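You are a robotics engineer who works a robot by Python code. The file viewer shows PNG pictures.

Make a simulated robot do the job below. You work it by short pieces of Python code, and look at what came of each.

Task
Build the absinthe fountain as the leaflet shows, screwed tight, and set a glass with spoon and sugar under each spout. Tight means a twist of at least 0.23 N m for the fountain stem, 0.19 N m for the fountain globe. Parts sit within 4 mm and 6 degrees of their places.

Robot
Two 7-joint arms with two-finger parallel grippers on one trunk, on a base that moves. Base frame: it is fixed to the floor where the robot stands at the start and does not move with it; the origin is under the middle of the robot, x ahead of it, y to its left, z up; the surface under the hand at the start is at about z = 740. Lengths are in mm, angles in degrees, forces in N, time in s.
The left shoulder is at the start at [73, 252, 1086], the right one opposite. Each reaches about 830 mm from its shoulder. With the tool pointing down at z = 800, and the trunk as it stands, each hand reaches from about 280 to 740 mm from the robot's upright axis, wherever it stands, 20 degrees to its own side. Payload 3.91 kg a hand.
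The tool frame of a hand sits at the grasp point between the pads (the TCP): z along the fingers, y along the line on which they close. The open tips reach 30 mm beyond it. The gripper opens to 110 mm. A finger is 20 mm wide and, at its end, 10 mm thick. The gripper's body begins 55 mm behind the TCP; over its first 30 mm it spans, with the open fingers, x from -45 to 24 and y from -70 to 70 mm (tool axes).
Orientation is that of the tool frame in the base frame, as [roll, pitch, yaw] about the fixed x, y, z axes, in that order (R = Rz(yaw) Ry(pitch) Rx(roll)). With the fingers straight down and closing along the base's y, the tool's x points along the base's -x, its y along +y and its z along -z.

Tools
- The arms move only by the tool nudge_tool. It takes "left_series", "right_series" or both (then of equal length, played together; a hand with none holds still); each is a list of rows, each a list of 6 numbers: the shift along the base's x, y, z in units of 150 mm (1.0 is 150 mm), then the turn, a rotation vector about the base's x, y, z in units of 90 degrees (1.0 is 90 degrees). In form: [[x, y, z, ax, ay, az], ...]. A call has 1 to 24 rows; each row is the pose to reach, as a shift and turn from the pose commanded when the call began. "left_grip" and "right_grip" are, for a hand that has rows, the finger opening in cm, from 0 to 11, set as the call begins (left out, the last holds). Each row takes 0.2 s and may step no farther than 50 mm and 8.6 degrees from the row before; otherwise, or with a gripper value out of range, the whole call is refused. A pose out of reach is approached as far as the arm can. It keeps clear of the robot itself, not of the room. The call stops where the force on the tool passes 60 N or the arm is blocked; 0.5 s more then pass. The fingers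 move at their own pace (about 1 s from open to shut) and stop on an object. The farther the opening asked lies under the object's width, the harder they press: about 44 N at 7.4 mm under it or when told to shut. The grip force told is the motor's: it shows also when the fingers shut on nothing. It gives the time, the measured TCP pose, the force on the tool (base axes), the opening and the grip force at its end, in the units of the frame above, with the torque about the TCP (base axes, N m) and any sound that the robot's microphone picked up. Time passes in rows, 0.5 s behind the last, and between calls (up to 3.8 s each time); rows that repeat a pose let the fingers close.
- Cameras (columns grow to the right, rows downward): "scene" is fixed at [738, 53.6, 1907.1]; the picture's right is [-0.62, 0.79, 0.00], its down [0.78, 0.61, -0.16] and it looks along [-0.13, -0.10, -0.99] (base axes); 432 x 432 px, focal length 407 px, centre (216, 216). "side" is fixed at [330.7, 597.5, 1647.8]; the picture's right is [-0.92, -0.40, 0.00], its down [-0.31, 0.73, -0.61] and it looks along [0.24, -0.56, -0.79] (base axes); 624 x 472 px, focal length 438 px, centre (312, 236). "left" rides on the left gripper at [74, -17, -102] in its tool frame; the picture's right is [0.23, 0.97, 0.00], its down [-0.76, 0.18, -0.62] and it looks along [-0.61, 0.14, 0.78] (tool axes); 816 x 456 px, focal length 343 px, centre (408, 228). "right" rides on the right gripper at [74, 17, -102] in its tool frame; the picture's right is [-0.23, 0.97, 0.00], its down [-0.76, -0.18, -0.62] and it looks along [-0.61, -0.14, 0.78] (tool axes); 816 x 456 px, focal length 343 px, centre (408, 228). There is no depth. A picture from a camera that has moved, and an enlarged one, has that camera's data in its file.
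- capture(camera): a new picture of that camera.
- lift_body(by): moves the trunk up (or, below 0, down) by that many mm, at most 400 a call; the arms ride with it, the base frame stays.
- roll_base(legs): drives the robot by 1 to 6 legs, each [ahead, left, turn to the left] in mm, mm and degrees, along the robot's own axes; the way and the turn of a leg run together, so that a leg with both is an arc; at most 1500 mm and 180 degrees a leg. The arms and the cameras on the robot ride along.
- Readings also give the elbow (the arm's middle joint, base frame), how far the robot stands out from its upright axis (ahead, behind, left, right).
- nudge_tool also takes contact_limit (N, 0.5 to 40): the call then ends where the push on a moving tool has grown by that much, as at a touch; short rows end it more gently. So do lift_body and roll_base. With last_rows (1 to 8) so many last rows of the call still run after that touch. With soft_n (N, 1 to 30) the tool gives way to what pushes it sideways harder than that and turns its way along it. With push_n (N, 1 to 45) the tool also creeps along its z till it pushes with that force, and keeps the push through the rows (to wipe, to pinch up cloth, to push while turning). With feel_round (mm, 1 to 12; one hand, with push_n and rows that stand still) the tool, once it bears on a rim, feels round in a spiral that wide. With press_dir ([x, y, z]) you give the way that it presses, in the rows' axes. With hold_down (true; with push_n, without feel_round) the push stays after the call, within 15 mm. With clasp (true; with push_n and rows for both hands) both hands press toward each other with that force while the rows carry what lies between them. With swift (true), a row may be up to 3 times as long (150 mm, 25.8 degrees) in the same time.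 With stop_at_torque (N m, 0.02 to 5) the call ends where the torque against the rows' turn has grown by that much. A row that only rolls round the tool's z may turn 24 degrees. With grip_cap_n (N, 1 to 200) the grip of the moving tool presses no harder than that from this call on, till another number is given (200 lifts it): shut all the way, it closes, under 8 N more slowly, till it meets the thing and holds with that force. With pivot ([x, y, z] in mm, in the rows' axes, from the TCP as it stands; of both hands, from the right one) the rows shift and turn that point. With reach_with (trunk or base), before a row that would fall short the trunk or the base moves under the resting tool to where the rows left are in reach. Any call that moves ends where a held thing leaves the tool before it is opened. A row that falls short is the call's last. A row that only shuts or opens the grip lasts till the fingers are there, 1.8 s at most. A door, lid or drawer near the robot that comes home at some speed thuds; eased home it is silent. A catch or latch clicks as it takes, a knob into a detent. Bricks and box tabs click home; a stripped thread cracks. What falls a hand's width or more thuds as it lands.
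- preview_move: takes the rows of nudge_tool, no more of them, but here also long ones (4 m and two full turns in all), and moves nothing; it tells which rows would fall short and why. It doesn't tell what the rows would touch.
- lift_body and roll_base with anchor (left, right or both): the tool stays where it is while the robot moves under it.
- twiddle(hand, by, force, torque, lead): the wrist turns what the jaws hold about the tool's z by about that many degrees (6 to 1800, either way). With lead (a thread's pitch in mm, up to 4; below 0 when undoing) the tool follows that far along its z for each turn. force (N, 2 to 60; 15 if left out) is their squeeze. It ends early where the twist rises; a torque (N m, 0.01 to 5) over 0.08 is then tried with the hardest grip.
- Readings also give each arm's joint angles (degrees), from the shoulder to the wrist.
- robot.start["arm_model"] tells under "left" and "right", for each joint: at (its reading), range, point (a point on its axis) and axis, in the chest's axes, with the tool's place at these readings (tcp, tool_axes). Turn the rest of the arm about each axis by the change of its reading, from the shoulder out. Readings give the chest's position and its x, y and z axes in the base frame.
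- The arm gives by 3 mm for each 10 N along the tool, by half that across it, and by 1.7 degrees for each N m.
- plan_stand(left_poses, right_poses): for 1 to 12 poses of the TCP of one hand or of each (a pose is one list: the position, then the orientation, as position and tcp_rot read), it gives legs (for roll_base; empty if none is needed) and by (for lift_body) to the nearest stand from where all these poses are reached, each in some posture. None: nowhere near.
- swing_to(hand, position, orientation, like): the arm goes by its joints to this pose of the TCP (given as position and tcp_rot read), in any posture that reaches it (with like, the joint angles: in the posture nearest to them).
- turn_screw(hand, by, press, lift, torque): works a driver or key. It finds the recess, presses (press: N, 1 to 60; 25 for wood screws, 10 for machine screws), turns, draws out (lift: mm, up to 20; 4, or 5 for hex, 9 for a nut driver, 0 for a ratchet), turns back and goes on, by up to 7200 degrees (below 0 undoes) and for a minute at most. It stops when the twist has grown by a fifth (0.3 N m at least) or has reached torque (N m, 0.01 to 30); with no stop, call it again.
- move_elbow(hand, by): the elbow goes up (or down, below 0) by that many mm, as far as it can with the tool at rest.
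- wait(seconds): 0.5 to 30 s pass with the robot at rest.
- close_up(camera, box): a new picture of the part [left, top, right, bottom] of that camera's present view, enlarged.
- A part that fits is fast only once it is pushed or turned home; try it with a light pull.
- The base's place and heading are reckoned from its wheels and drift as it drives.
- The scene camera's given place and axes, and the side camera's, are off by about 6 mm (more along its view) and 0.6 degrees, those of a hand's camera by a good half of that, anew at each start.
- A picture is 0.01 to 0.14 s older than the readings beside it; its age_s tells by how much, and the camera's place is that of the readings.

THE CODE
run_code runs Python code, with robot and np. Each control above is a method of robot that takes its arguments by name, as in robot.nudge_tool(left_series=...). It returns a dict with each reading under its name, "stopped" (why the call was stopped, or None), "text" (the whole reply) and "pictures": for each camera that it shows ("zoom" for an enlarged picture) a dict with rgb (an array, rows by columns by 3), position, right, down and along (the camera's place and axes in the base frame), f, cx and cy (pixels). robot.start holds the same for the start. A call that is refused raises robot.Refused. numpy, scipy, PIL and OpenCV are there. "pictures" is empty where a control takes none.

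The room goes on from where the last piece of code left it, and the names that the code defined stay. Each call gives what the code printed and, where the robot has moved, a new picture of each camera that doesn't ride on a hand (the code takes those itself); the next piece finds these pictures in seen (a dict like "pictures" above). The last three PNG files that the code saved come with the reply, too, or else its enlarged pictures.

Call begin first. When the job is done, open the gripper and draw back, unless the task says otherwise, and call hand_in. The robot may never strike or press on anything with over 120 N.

Request:
begin()

```text
The code runs in /workdir/runs/start0.
t: 0.0
left_position: [502.8, 344.7, 1095.2]
left_tcp_rot: [-180.0, 0.0, -179.9]
left_wrist_force: [0.4, 0.3, -0.4]
left_ft_torque: [-0.01, -0.03, 0.01]
left_grip_width: 109.9
left_finger_force: 0.0
left_joint angles: [-4.1, 132.5, 45.1, 93.3, 123.7, -89.6, 31.4]
left_elbow: [228.4, 482.2, 1270.6]
right_position: [409.8, -135.1, 1106.2]
right_tcp_rot: [179.9, 0.0, 180.0]
right_wrist_force: [0.2, 0.0, 0.3]
right_ft_torque: [0.0, 0.0, 0.01]
right_grip_width: 109.8
right_finger_force: 0.0
right_joint angles: [131.9, 32.1, -64.4, 110.6, -68.3, 115.2, -94.4]
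right_elbow: [360.6, -406.5, 1154.6]
trunk travel left (down, up): [-350.0, 164.0]
robot x, y, heading: [2.7, 0.3, -0.2]
stands out: [554.0, 306.0, 563.0, 479.0]
chest position: [55.3, 0.7, 1095.8]
chest axes: [[0.8595, 0.0, -0.5112], [0.0, 1.0, 0.0], [0.5112, 0.0, 0.8595]]
at 0 s; pictures: scene, side
```

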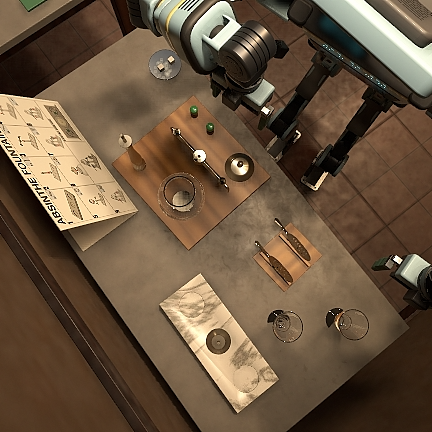

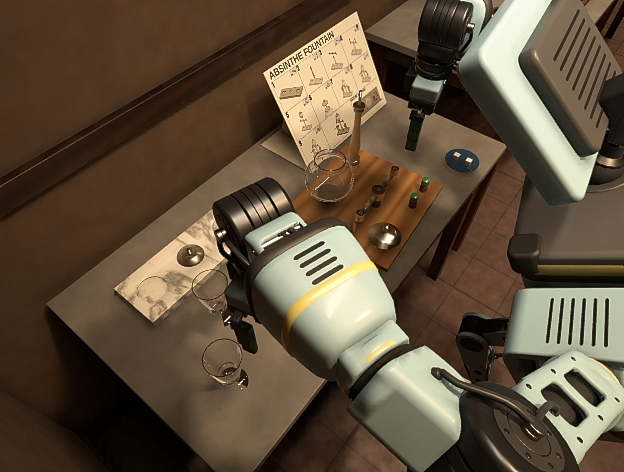

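```python
from PIL import Image
import cv2, json
print(robot.start.keys())
print(json.dumps(robot.start['arm_model'], default=lambda o: np.asarray(o).tolist()))
def save(p,name,scale=1):
    im=Image.fromarray(np.asarray(p['rgb']).astype(np.uint8))
    if scale!=1: im=im.resize((int(im.width*scale),int(im.height*scale)),Image.LANCZOS)
    im.save(name)
r=robot.close_up(camera='side',box=[255,5,395,175]); print(r['text']); z1=r['pictures']['zoom']; print({k:(v if k!='rgb' else v.shape) for k,v in z1.items()})
r=robot.close_up(camera='scene',box=[0,85,150,255]); z2=r['pictures']['zoom']
r=robot.close_up(camera='scene',box=[100,80,280,260]); z3=r['pictures']['zoom']
save(z1,'a.png');save(z2,'b.png');save(z3,'c.png')
```

```text
dict_keys(['stopped', 'text', 't', 'left_position', 'left_tcp_rot', 'left_wrist_force', 'left_ft_torque', 'left_grip_width', 'left_finger_force', 'left_joint angles', 'left_elbow', 'right_position', 'right_tcp_rot', 'right_wrist_force', 'right_ft_torque', 'right_grip_width', 'right_finger_force', 'right_joint angles', 'right_elbow', 'trunk travel left (down, up)', 'robot x, y, heading', 'stands out', 'chest position', 'chest axes', 'pictures', 'arm_model'])
{"left": {"at": [-4.06, 132.52, 45.09, 93.28, 123.7, -89.61, 31.39], "range": [[-66.0, 170.0], [-23.0, 147.0], [-147.0, 147.0], [2.0, 144.0], [-164.0, 164.0], [-115.0, 115.0], [-172.0, 172.0]], "point": [[20.0, 182.0, 0.0], [20.0, 252.0, 0.0], [24.8, 325.6, 67.3], [58.2, 482.9, 238.5], [133.3, 453.1, 301.9], [287.4, 344.4, 392.0], [315.5, 344.4, 344.7]], "axis": [[0.0, -1.0, 0.0], [0.9975, 0.0, -0.0709], [-0.0479, -0.7371, -0.6741], [0.6696, 0.4771, -0.5692], [-0.7372, 0.5201, -0.4313], [-0.4466, -0.8541, -0.2665], [-0.512, -0.0003, 0.859]], "slides": [false, false, false, false, false, false, false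], "tcp": [384.6, 344.5, 228.8], "tool_axes": [[-0.859, -0.0009, -0.512], [-0.0009, 1.0, -0.0002], [0.512, 0.0003, -0.859]]}, "right": {"at": [131.87, 32.07, -64.45, 110.59, -68.32, 115.16, -94.42], "range": [[-66.0, 170.0], [-23.0, 147.0], [-147.0, 147.0], [2.0, 144.0], [-164.0, 164.0], [-115.0, 115.0], [-172.0, 172.0]], "point": [[20.0, -182.0, 0.0], [20.0, -252.0, 0.0], [83.0, -305.0, 56.5], [232.1, -405.8, 207.4], [235.0, -323.9, 269.5], [202.2, -135.4, 353.3], [230.3, -135.4, 306.0]], "axis": [[0.0, -1.0, 0.0], [0.6674, 0.0, -0.7447], [0.631, -0.531, 0.5656], [-0.7727, -0.3655, 0.519], [-0.1574, 0.9024, 0.4011], [-0.8569, 0.0771, -0.5097], [0.5112, 0.0, -0.8595]], "slides": [false, false, false, false, false, false, false], "tcp": [299.3, -135.4, 190.0], "tool_axes": [[-0.8595, 0.0, -0.5112], [0.0, 1.0, 0.0], [0.5112, 0.0, -0.8595]]}}
2.78 times; it has an f, cx and cy of its own
{'position': array([ 330.7,  597.5, 1647.8]), 'right': array([-0.9179, -0.3968,  0.    ]), 'down': array([-0.3138,  0.7257, -0.6123]), 'along': array([ 0.243 , -0.562 , -0.7906]), 'f': 1217.2, 'cx': 275.9, 'cy': 641.4, 'age_s': 0.02, 'rgb': (472, 624, 3)}
at 0 s; pictures: a.png, b.png, c.png
```

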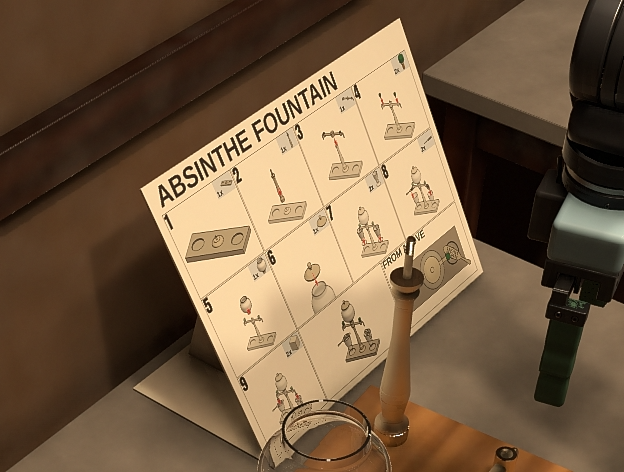

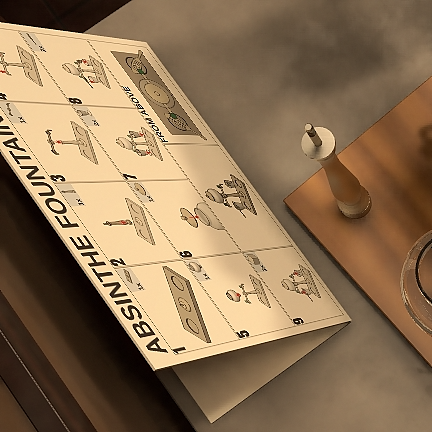

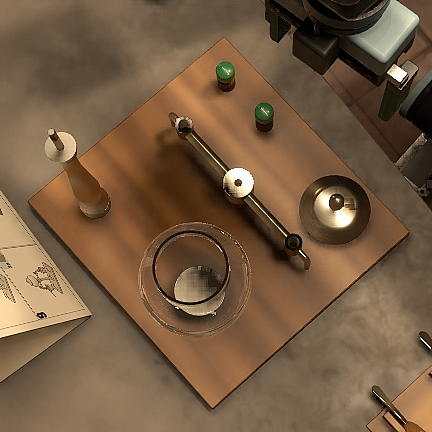

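```python
def zoom(cam,box,name=None,scale=1):
    z=robot.close_up(camera=cam,box=[int(round(b)) for b in box])['pictures']['zoom']
    if name: save(z,name,scale)
    return z
zoom('side',[268,55,328,120],'a.png',2)
zoom('side',[315,20,378,100],'b.png',2)
zoom('side',[290,80,390,165],'c.png',2)
```

```text
at 0 s; pictures: a.png, b.png, c.png
```

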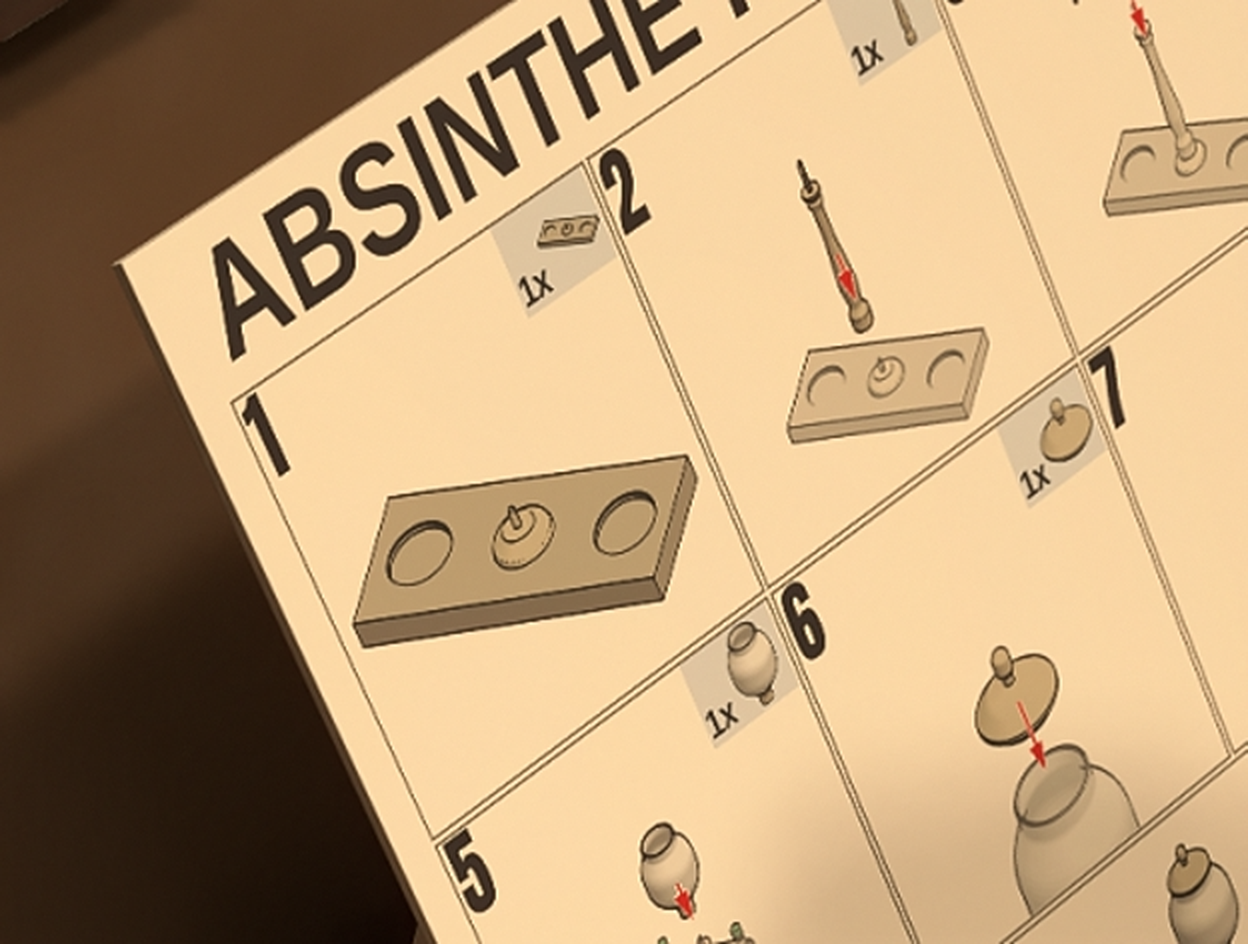

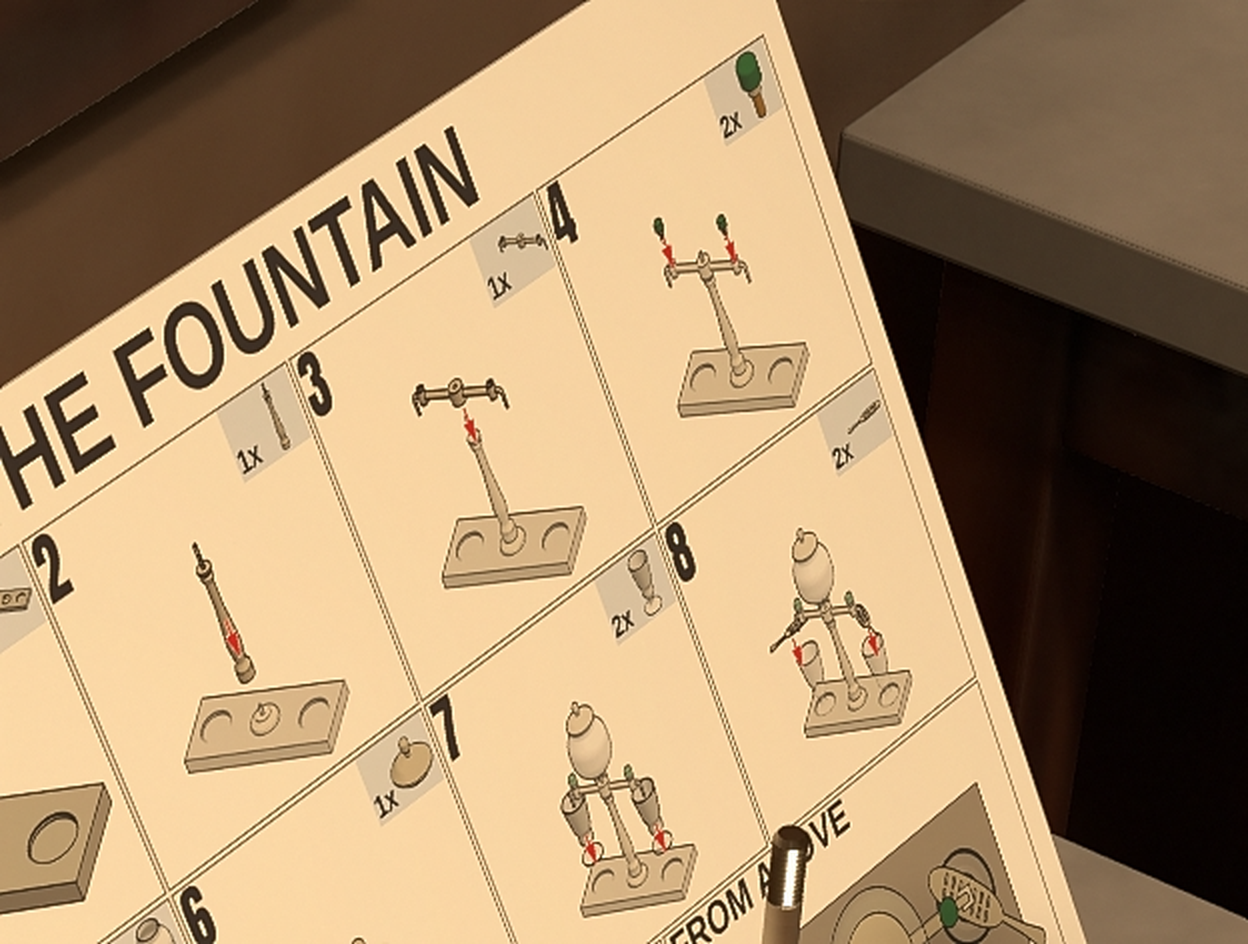

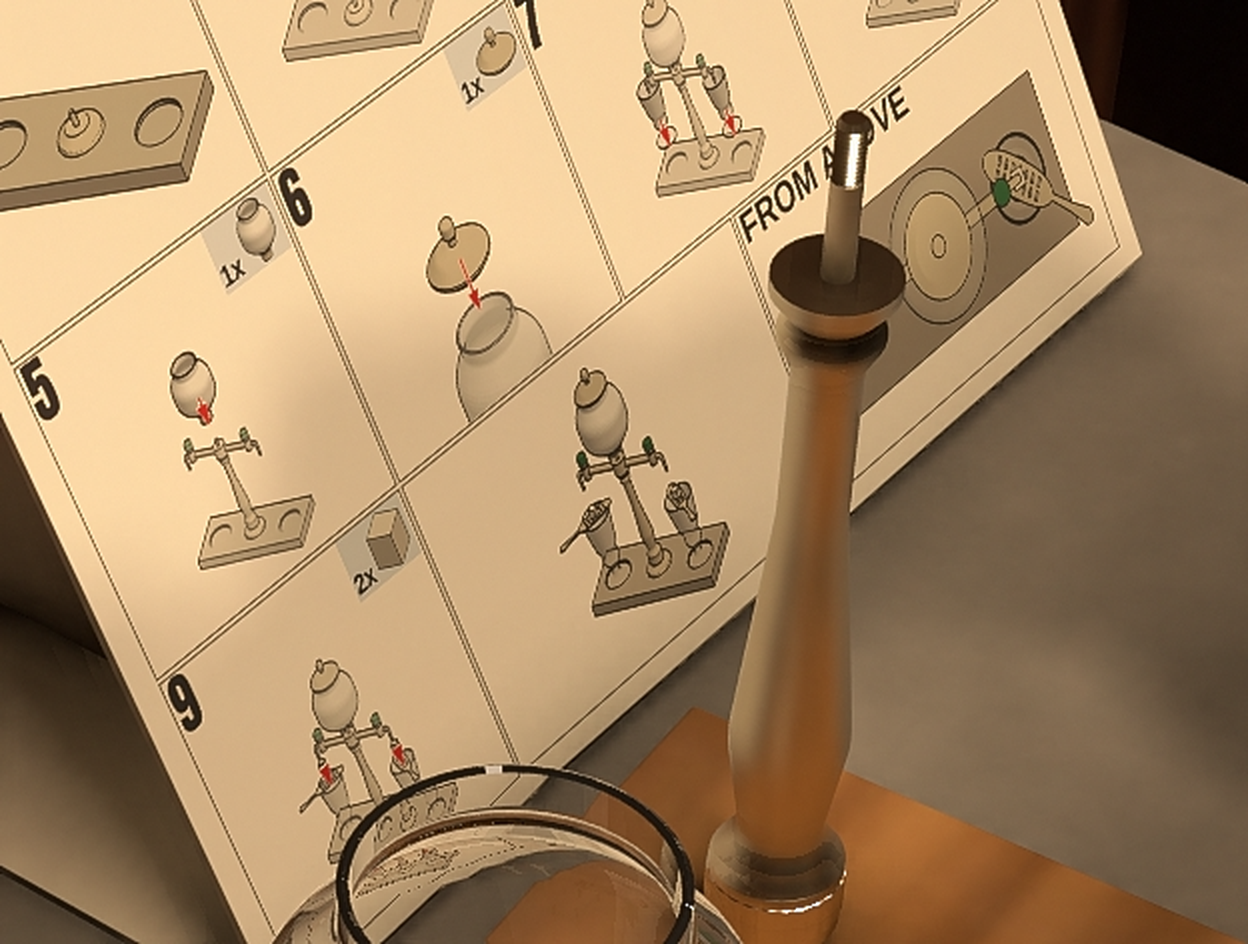

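```python
zoom('scene',[35,95,90,150],'a.png',2.2)
pl=robot.capture(camera='left')['pictures']['left']; save(pl,'b.png',1.5)
pr=robot.capture(camera='right')['pictures']['right']; save(pr,'c.png',1.5)
for p in (pl,pr,robot.start['pictures']['scene'],robot.start['pictures']['side']):
    print({k:(v if k!='rgb' else v.shape) for k,v in p.items()})
```

```text
{'position': array([ 429.7,  326.9, 1196.5]), 'right': array([-2.283e-01,  9.736e-01, -8.000e-04]), 'down': array([0.7615, 0.1791, 0.623 ]), 'along': array([ 0.6067,  0.1416, -0.7822]), 'f': 342.9, 'cx': 408.0, 'cy': 228.0, 'age_s': 0.037, 'rgb': (456, 816, 3)}
{'position': array([ 336.1, -118.2, 1208.1]), 'right': array([0.2278, 0.9737, 0.001 ]), 'down': array([ 0.7614, -0.1788,  0.6232]), 'along': array([ 0.6071, -0.1412, -0.782 ]), 'f': 342.9, 'cx': 408.0, 'cy': 228.0, 'age_s': 0.035, 'rgb': (456, 816, 3)}
{'position': array([ 738. ,   53.6, 1907.1]), 'right': array([-0.6154,  0.7882,  0.    ]), 'down': array([ 0.778 ,  0.6073, -0.161 ]), 'along': array([-0.1269, -0.0991, -0.987 ]), 'f': 407.4, 'cx': 216.0, 'cy': 216.0, 'age_s': 0.04, 'rgb': (432, 432, 3)}
{'position': array([ 330.7,  597.5, 1647.8]), 'right': array([-0.9179, -0.3968,  0.    ]), 'down': array([-0.3138,  0.7257, -0.6123]), 'along': array([ 0.243 , -0.562 , -0.7906]), 'f': 438.4, 'cx': 312.0, 'cy': 236.0, 'age_s': 0.02, 'rgb': (472, 624, 3)}
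at 0 s; pictures: a.png, b.png, c.png
```

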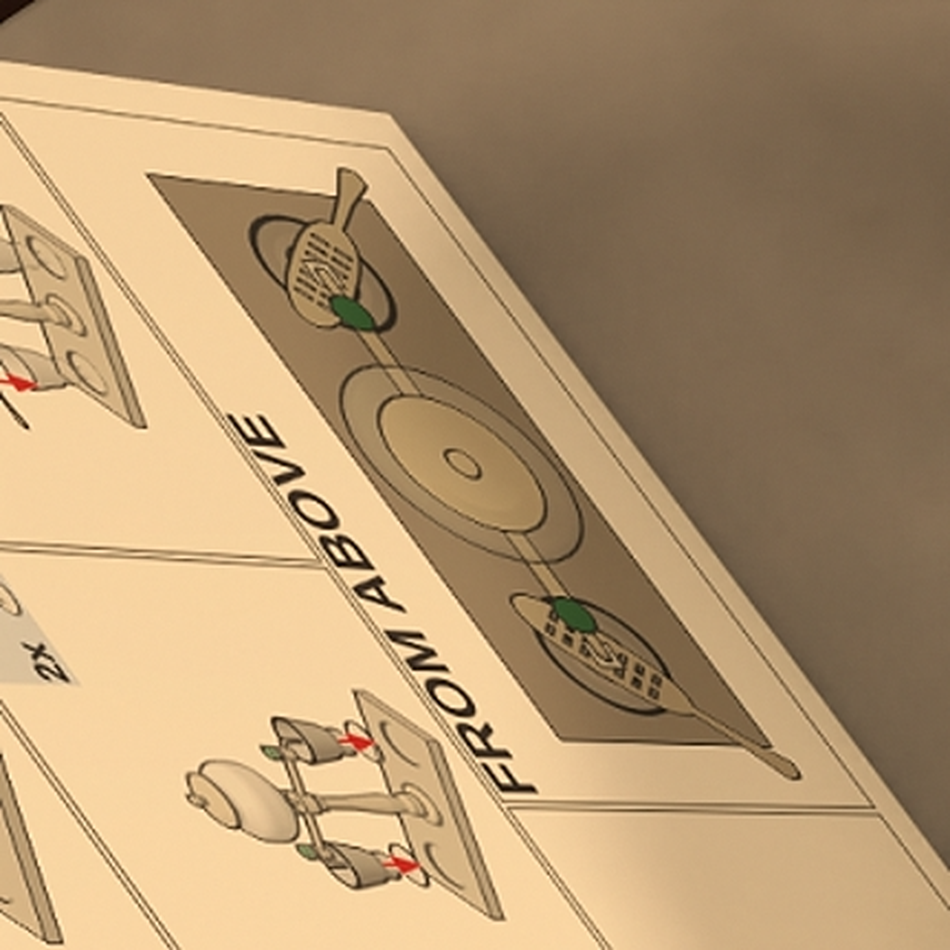

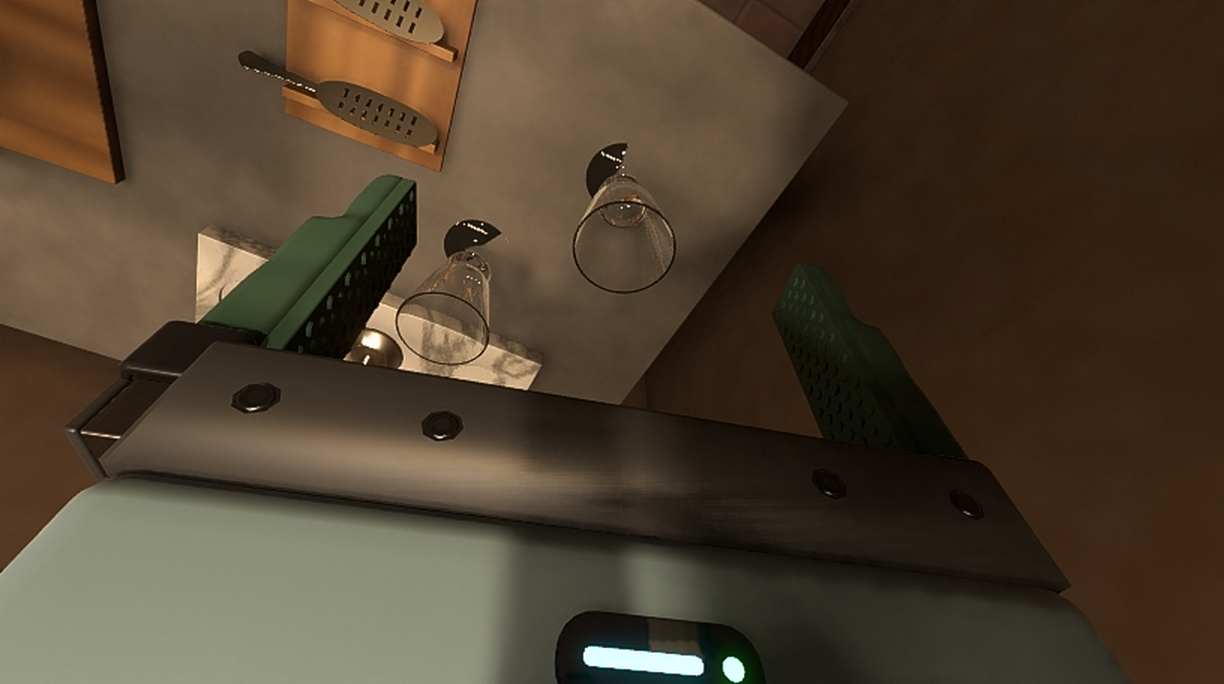

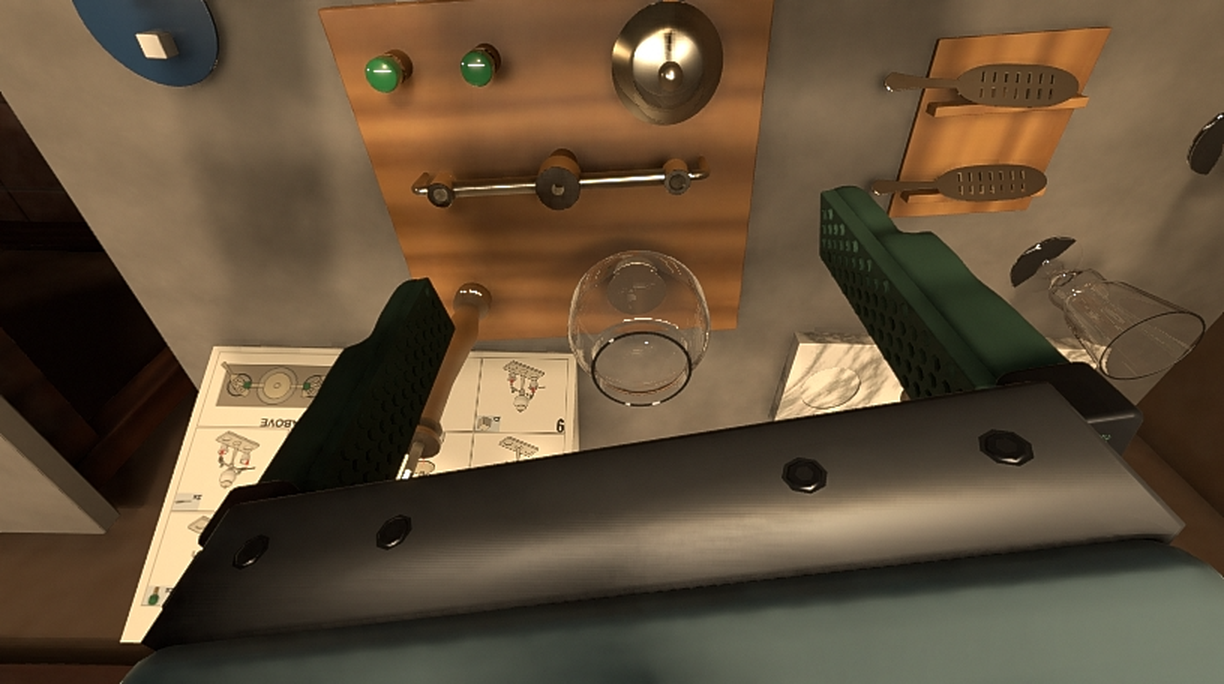

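```python
from scipy.spatial.transform import Rotation as Rot
np.set_printoptions(precision=1,suppress=True,linewidth=160)
def ray(p,u,v):
    d=np.asarray(p['along'])+np.asarray(p['right'])*(u-p['cx'])/p['f']+np.asarray(p['down'])*(v-p['cy'])/p['f']
    return np.asarray(p['position'],float), d/np.linalg.norm(d)
def onz(p,u,v,z):
    o,d=ray(p,u,v); return o+d*(z-o[2])/d[2]
def proj(p,X):
    X=np.asarray(X,float)-np.asarray(p['position'])
    w=X@np.asarray(p['along'])
    return np.stack([p['cx']+p['f']*(X@np.asarray(p['right']))/w, p['cy']+p['f']*(X@np.asarray(p['down']))/w],-1)
def tri(*obs):
    A=np.zeros((3,3));b=np.zeros(3);rs=[]
    for p,u,v in obs:
        o,d=ray(p,u,v);M=np.eye(3)-np.outer(d,d);A+=M;b+=M@o;rs.append((o,d))
    X=np.linalg.solve(A,b)
    return X,[round(float(np.linalg.norm(np.cross(X-o,d))),1) for o,d in rs]
def scaled(p,s):
    q=dict(p); im=Image.fromarray(np.asarray(p['rgb']).astype(np.uint8))
    q['rgb']=np.asarray(im.resize((int(im.width*s),int(im.height*s)),Image.LANCZOS))
    q['f']=p['f']*s;q['cx']=p['cx']*s;q['cy']=p['cy']*s
    return q
def zoom(cam,box,name=None,scale=1):
    z=robot.close_up(camera=cam,box=[int(round(b)) for b in box])['pictures']['zoom']
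    if scale!=1: z=scaled(z,scale)
    if name: save(z,name)
    return z
Z1=zoom('scene',[150,265,300,415],'a.png',2)
Z2=zoom('side',[100,190,260,330],'b.png',2)
Z3=zoom('side',[290,130,450,270],'c.png',2)
```

```text
at 0 s; pictures: a.png, b.png, c.png
```

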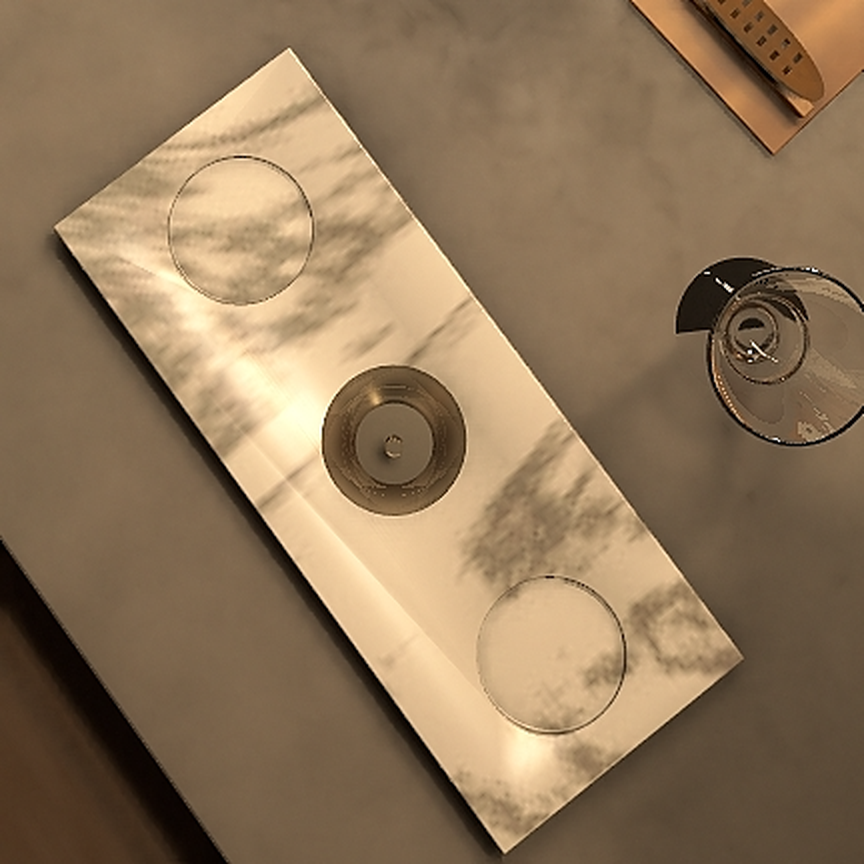

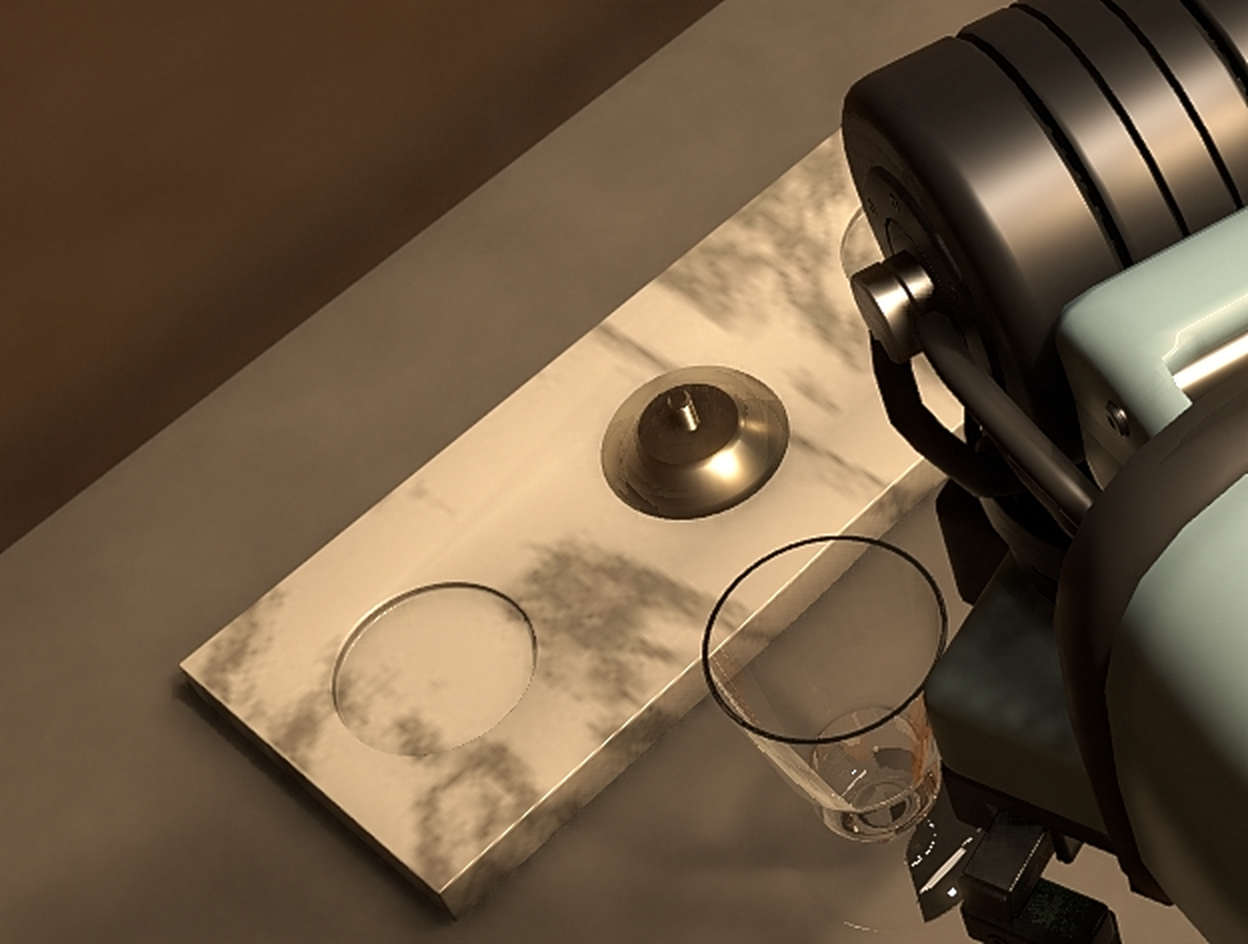

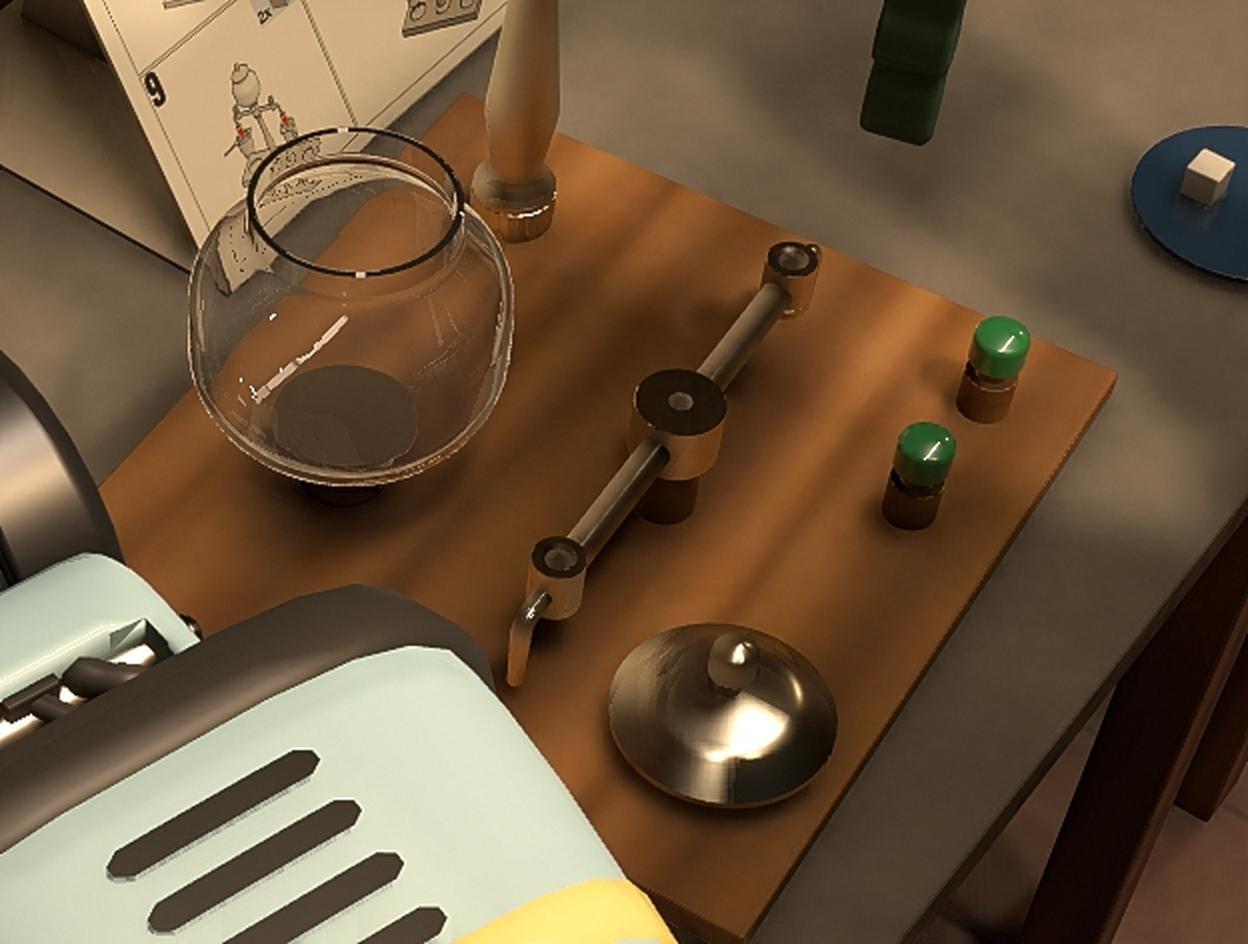

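```python
Z4=zoom('scene',[100,80,280,260],'a.png',2.4)
Z5=zoom('side',[330,80,400,175],'b.png',2)
Z6=zoom('scene',[240,205,380,345],'c.png',2.4)
print('stud top',tri((Z1,394,447),(Z2,679,398)))
print('recess L',tri((Z1,552,654),(Z2,435,669)))
print('corner',tri((Z1,742,657),(Z2,442,893)))
print('corner',tri((Z1,504,853),(Z2,181,665)))
print('flange',tri((Z1,394,440),(Z2,695,441)))
for uv in [(289,49),(55,229),(742,657),(504,853),(241,230),(552,654)]: print(onz(Z1,*uv,760))
```

```text
stud top (array([852.7, 150.9, 799. ]), [5.4, 5.4])
recess L (array([883.3, 266.9, 770.6]), [5.7, 5.7])
corner (array([830.3, 336.3, 771.1]), [5.9, 5.9])
corner (array([964.4, 301. , 771.7]), [6.4, 6.4])
flange (array([852.8, 151.2, 772.8]), [5.6, 5.6])
[745.8   3.6 760. ]
[881.5 -31.7 760. ]
[835.8 343.2 760. ]
[971.8 308.1 760. ]
[827.1  38.7 760. ]
[889.1 272.8 760. ]
at 0 s; pictures: a.png, b.png, c.png
```

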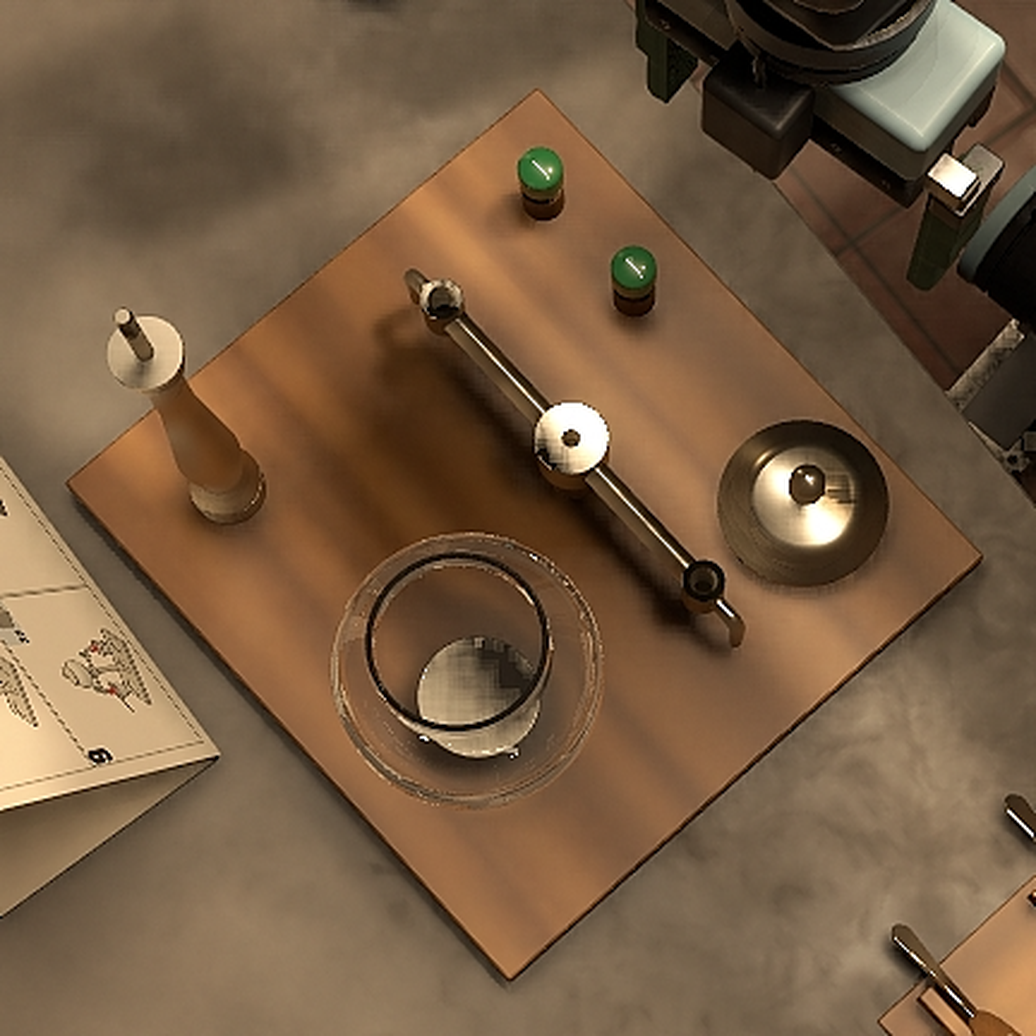

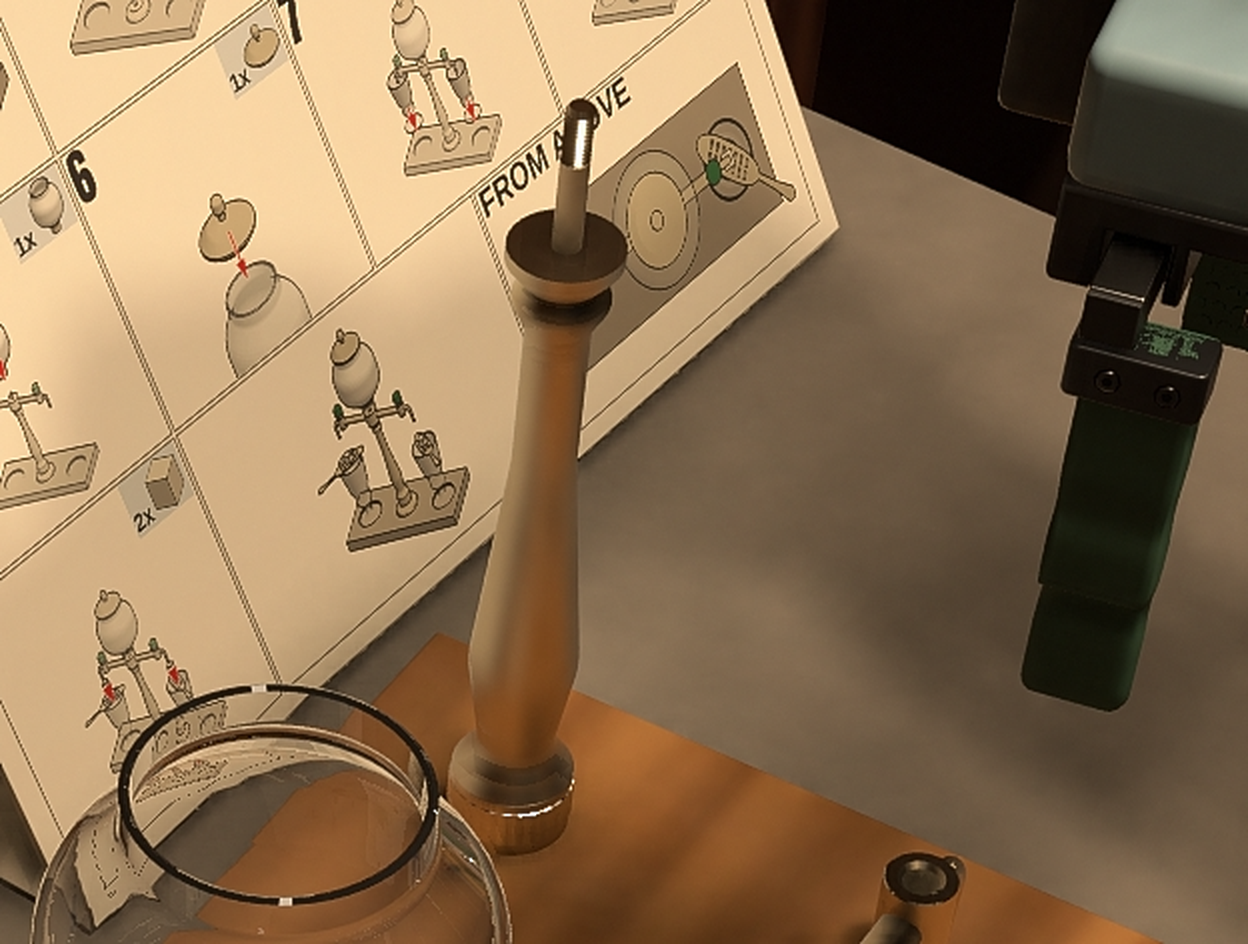

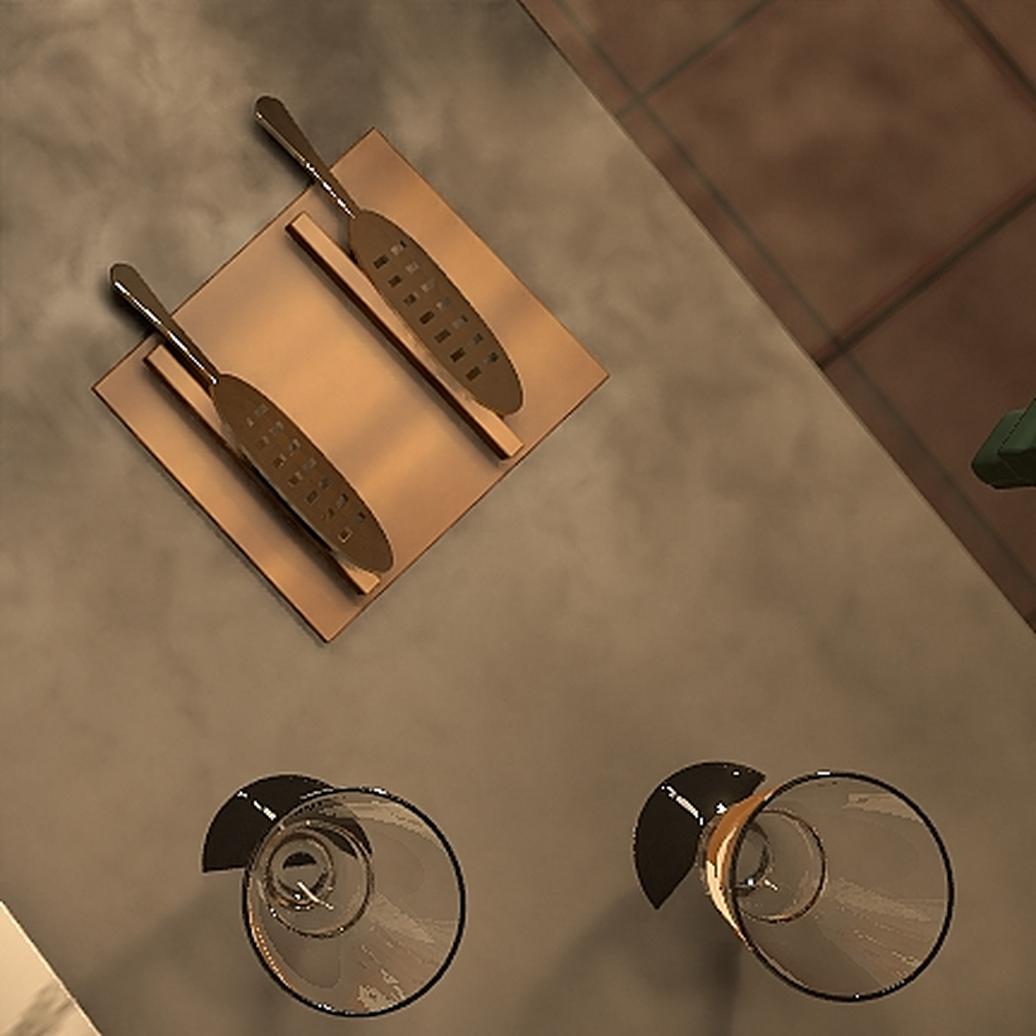

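```python
print('stem tip',tri((Z4,124,317),(Z5,581,110)))
print('stem shoulder',tri((Z4,146,352),(Z5,567,245)))
print('stem foot',tri((Z4,227,487),(Z5,510,815)))
print('hub top',tri((Z4,571,438),(Z3,680,401)))
print('tap1',tri((Z4,441,299),(Z3,792,259)))
print('tap2',tri((Z4,703,582),(Z3,559,556)))
print('key1',tri((Z4,541,169),(Z3,1002,337)))
print('key2',tri((Z4,634,268),(Z3,927,443)))
print('lid knob',tri((Z4,807,483),(Z3,735,655)))
print('lid',tri((Z4,803,502),(Z3,723,713)))
print('globe rim',tri((Z4,458,641),(Z3,356,201)))
print('globe floor',tri((Z4,478,695),(Z3,345,418)))
print('board c',tri((Z4,538,89),(Z3,1117,373)))
print('board c',tri((Z4,67,484),(Z3,463,93)))
print('board c',tri((Z4,983,556),(Z3,745,936)))
print('glass1 rim',tri((Z6,354,902),(Z2,825,639)))
print(onz(Z6,843,886,900))
sc=robot.start['pictures']['scene']
for uv in [(137,27),(30,97),(410,325),(290,432),(300,190)]: print(onz(sc,*uv,745))
```

```text
stem tip (array([ 602.9, -330.9, 1000. ]), [3.7, 3.7])
stem shoulder (array([ 603.1, -330.6,  960. ]), [3.8, 3.8])
stem foot (array([ 604.3, -333.7,  758.4]), [4.2, 4.2])
hub top (array([ 490.7, -198.2,  818.9]), [3.8, 3.8])
tap1 (array([ 474.2, -292. ,  818. ]), [3.9, 3.9])
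tap2 (array([ 507.5, -104.6,  819.2]), [4.3, 4.3])
key1 (array([ 386.4, -300.6,  800.8]), [3.8, 3.8])
key2 (array([ 398.7, -231.9,  801. ]), [3.8, 3.8])
lid knob (array([434.9, -96.7, 805.7]), [3.8, 3.8])
lid (array([434.7, -96.9, 771. ]), [3.7, 3.7])
globe rim (array([ 613.2, -159.3,  910.3]), [3.9, 3.9])
globe floor (array([ 614. , -159.2,  795.7]), [4.1, 4.1])
board c (array([ 339.8, -342.4,  759.8]), [3.9, 3.9])
board c (array([ 652.7, -398.1,  760.7]), [4.7, 4.7])
board c (array([398.3, -10.1, 762.1]), [4.3, 4.3])
glass1 rim (array([710.6, 254.1, 883.2]), [4.9, 4.9])
[613.2 375.9 900. ]
[ 268.6 -626.2  745. ]
[ 647.5 -733.1  745. ]
[499.1 548.5 745. ]
[926.4 450.3 745. ]
[377.   82.9 745. ]
at 0 s; pictures: none, as the robot has not moved
```

```python
zoom('scene',[220,0,432,212],'a.png',2)
zoom('side',[380,190,624,472],'b.png',2)
D=[180,0,180]
for nm,poses in [('stem',[[853,151,980]+D]),('all',[[853,151,980]+D,[853,151,1200]+D,[853,151,1260]+D])]:
    print(nm,'L',robot.plan_stand(left_poses=poses)['text'])
    print(nm,'R',robot.plan_stand(right_poses=poses)['text'])
```

```text
stem L legs: [[300.0, 0.0, 0.0]]
by: 0.0
stem R legs: [[375.0, 150.0, 0.0]]
by: 0.0
all L legs: [[300.0, -75.0, 0.0], [0.0, 0.0, -15.0]]
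by: 100.0
all R legs: [[300.0, 225.0, 0.0], [0.0, 0.0, 30.0]]
by: 100.0
at 0 s; pictures: scene, side, a.png, b.png
```

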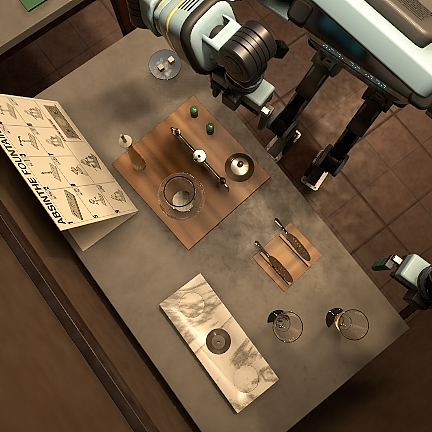

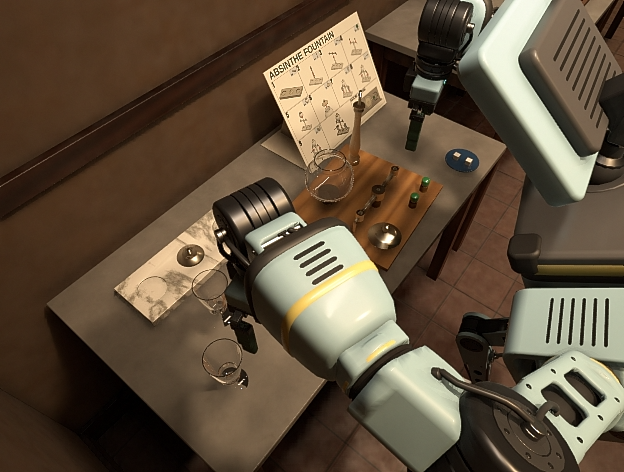

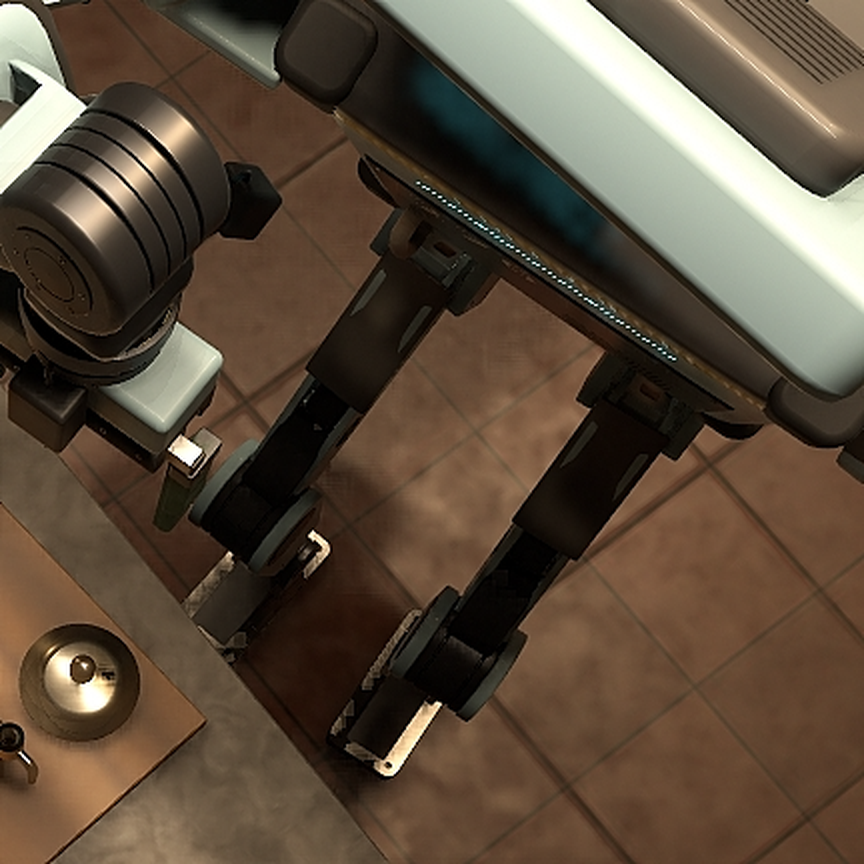

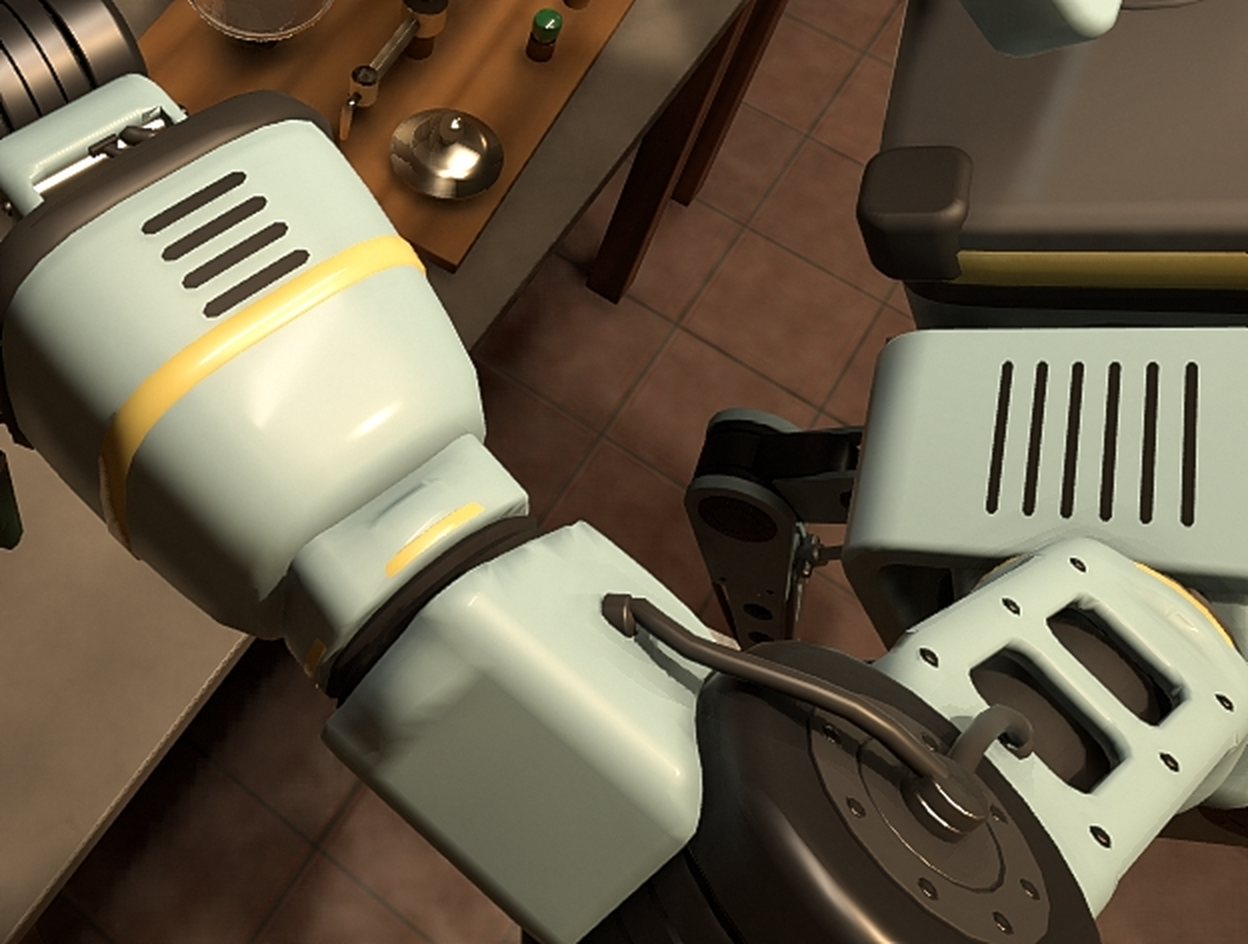

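```python
A=zoom('scene',[220,0,432,212],None,2)
B=zoom('side',[380,190,624,472],None,2)
print('knee',tri((A,492,678),(B,740,520)))
print('chest corner',tri((A,815,415),(B,915,190)))
for z in (0,30): print('toe',onz(A,360,760,z))
for z in (600,650,700,750,800): print('hip',z,onz(A,640,400,z), 'lightbar',onz(A,675,358,z+100))
for uv in [(0,415),(385,860)]: print('edge',onz(A,*uv,745))
for uv in [(610,303),(685,203)]: print('table leg',onz(B,*uv,0))
```

```text
knee (array([207.8, 121.9, 755.7]), [41.1, 41.1])
chest corner (array([ 208.6,  152. , 1154.7]), [6.7, 6.7])
toe [106.8 123.1   0. ]
toe [116.7 122.   30. ]
hip 600 [-89.4 104.7 600. ] lightbar [-71.5 102.6 700. ]
hip 650 [-57.7 102.8 650. ] lightbar [-38.  100.6 750. ]
hip 700 [-26.1 100.8 700. ] lightbar [ -4.4  98.6 800. ]
hip 750 [  5.6  98.9 750. ] lightbar [ 29.1  96.5 850. ]
hip 800 [ 37.2  96.9 800. ] lightbar [ 62.6  94.5 900. ]
edge [ 304.9 -269.1  745. ]
edge [401.5 152.7 745. ]
table leg [ 247.5 -558.4   -0. ]
table leg [ 191.4 -759.5    0. ]
at 0 s; pictures: 024_zoom.png, 025_zoom.png
```

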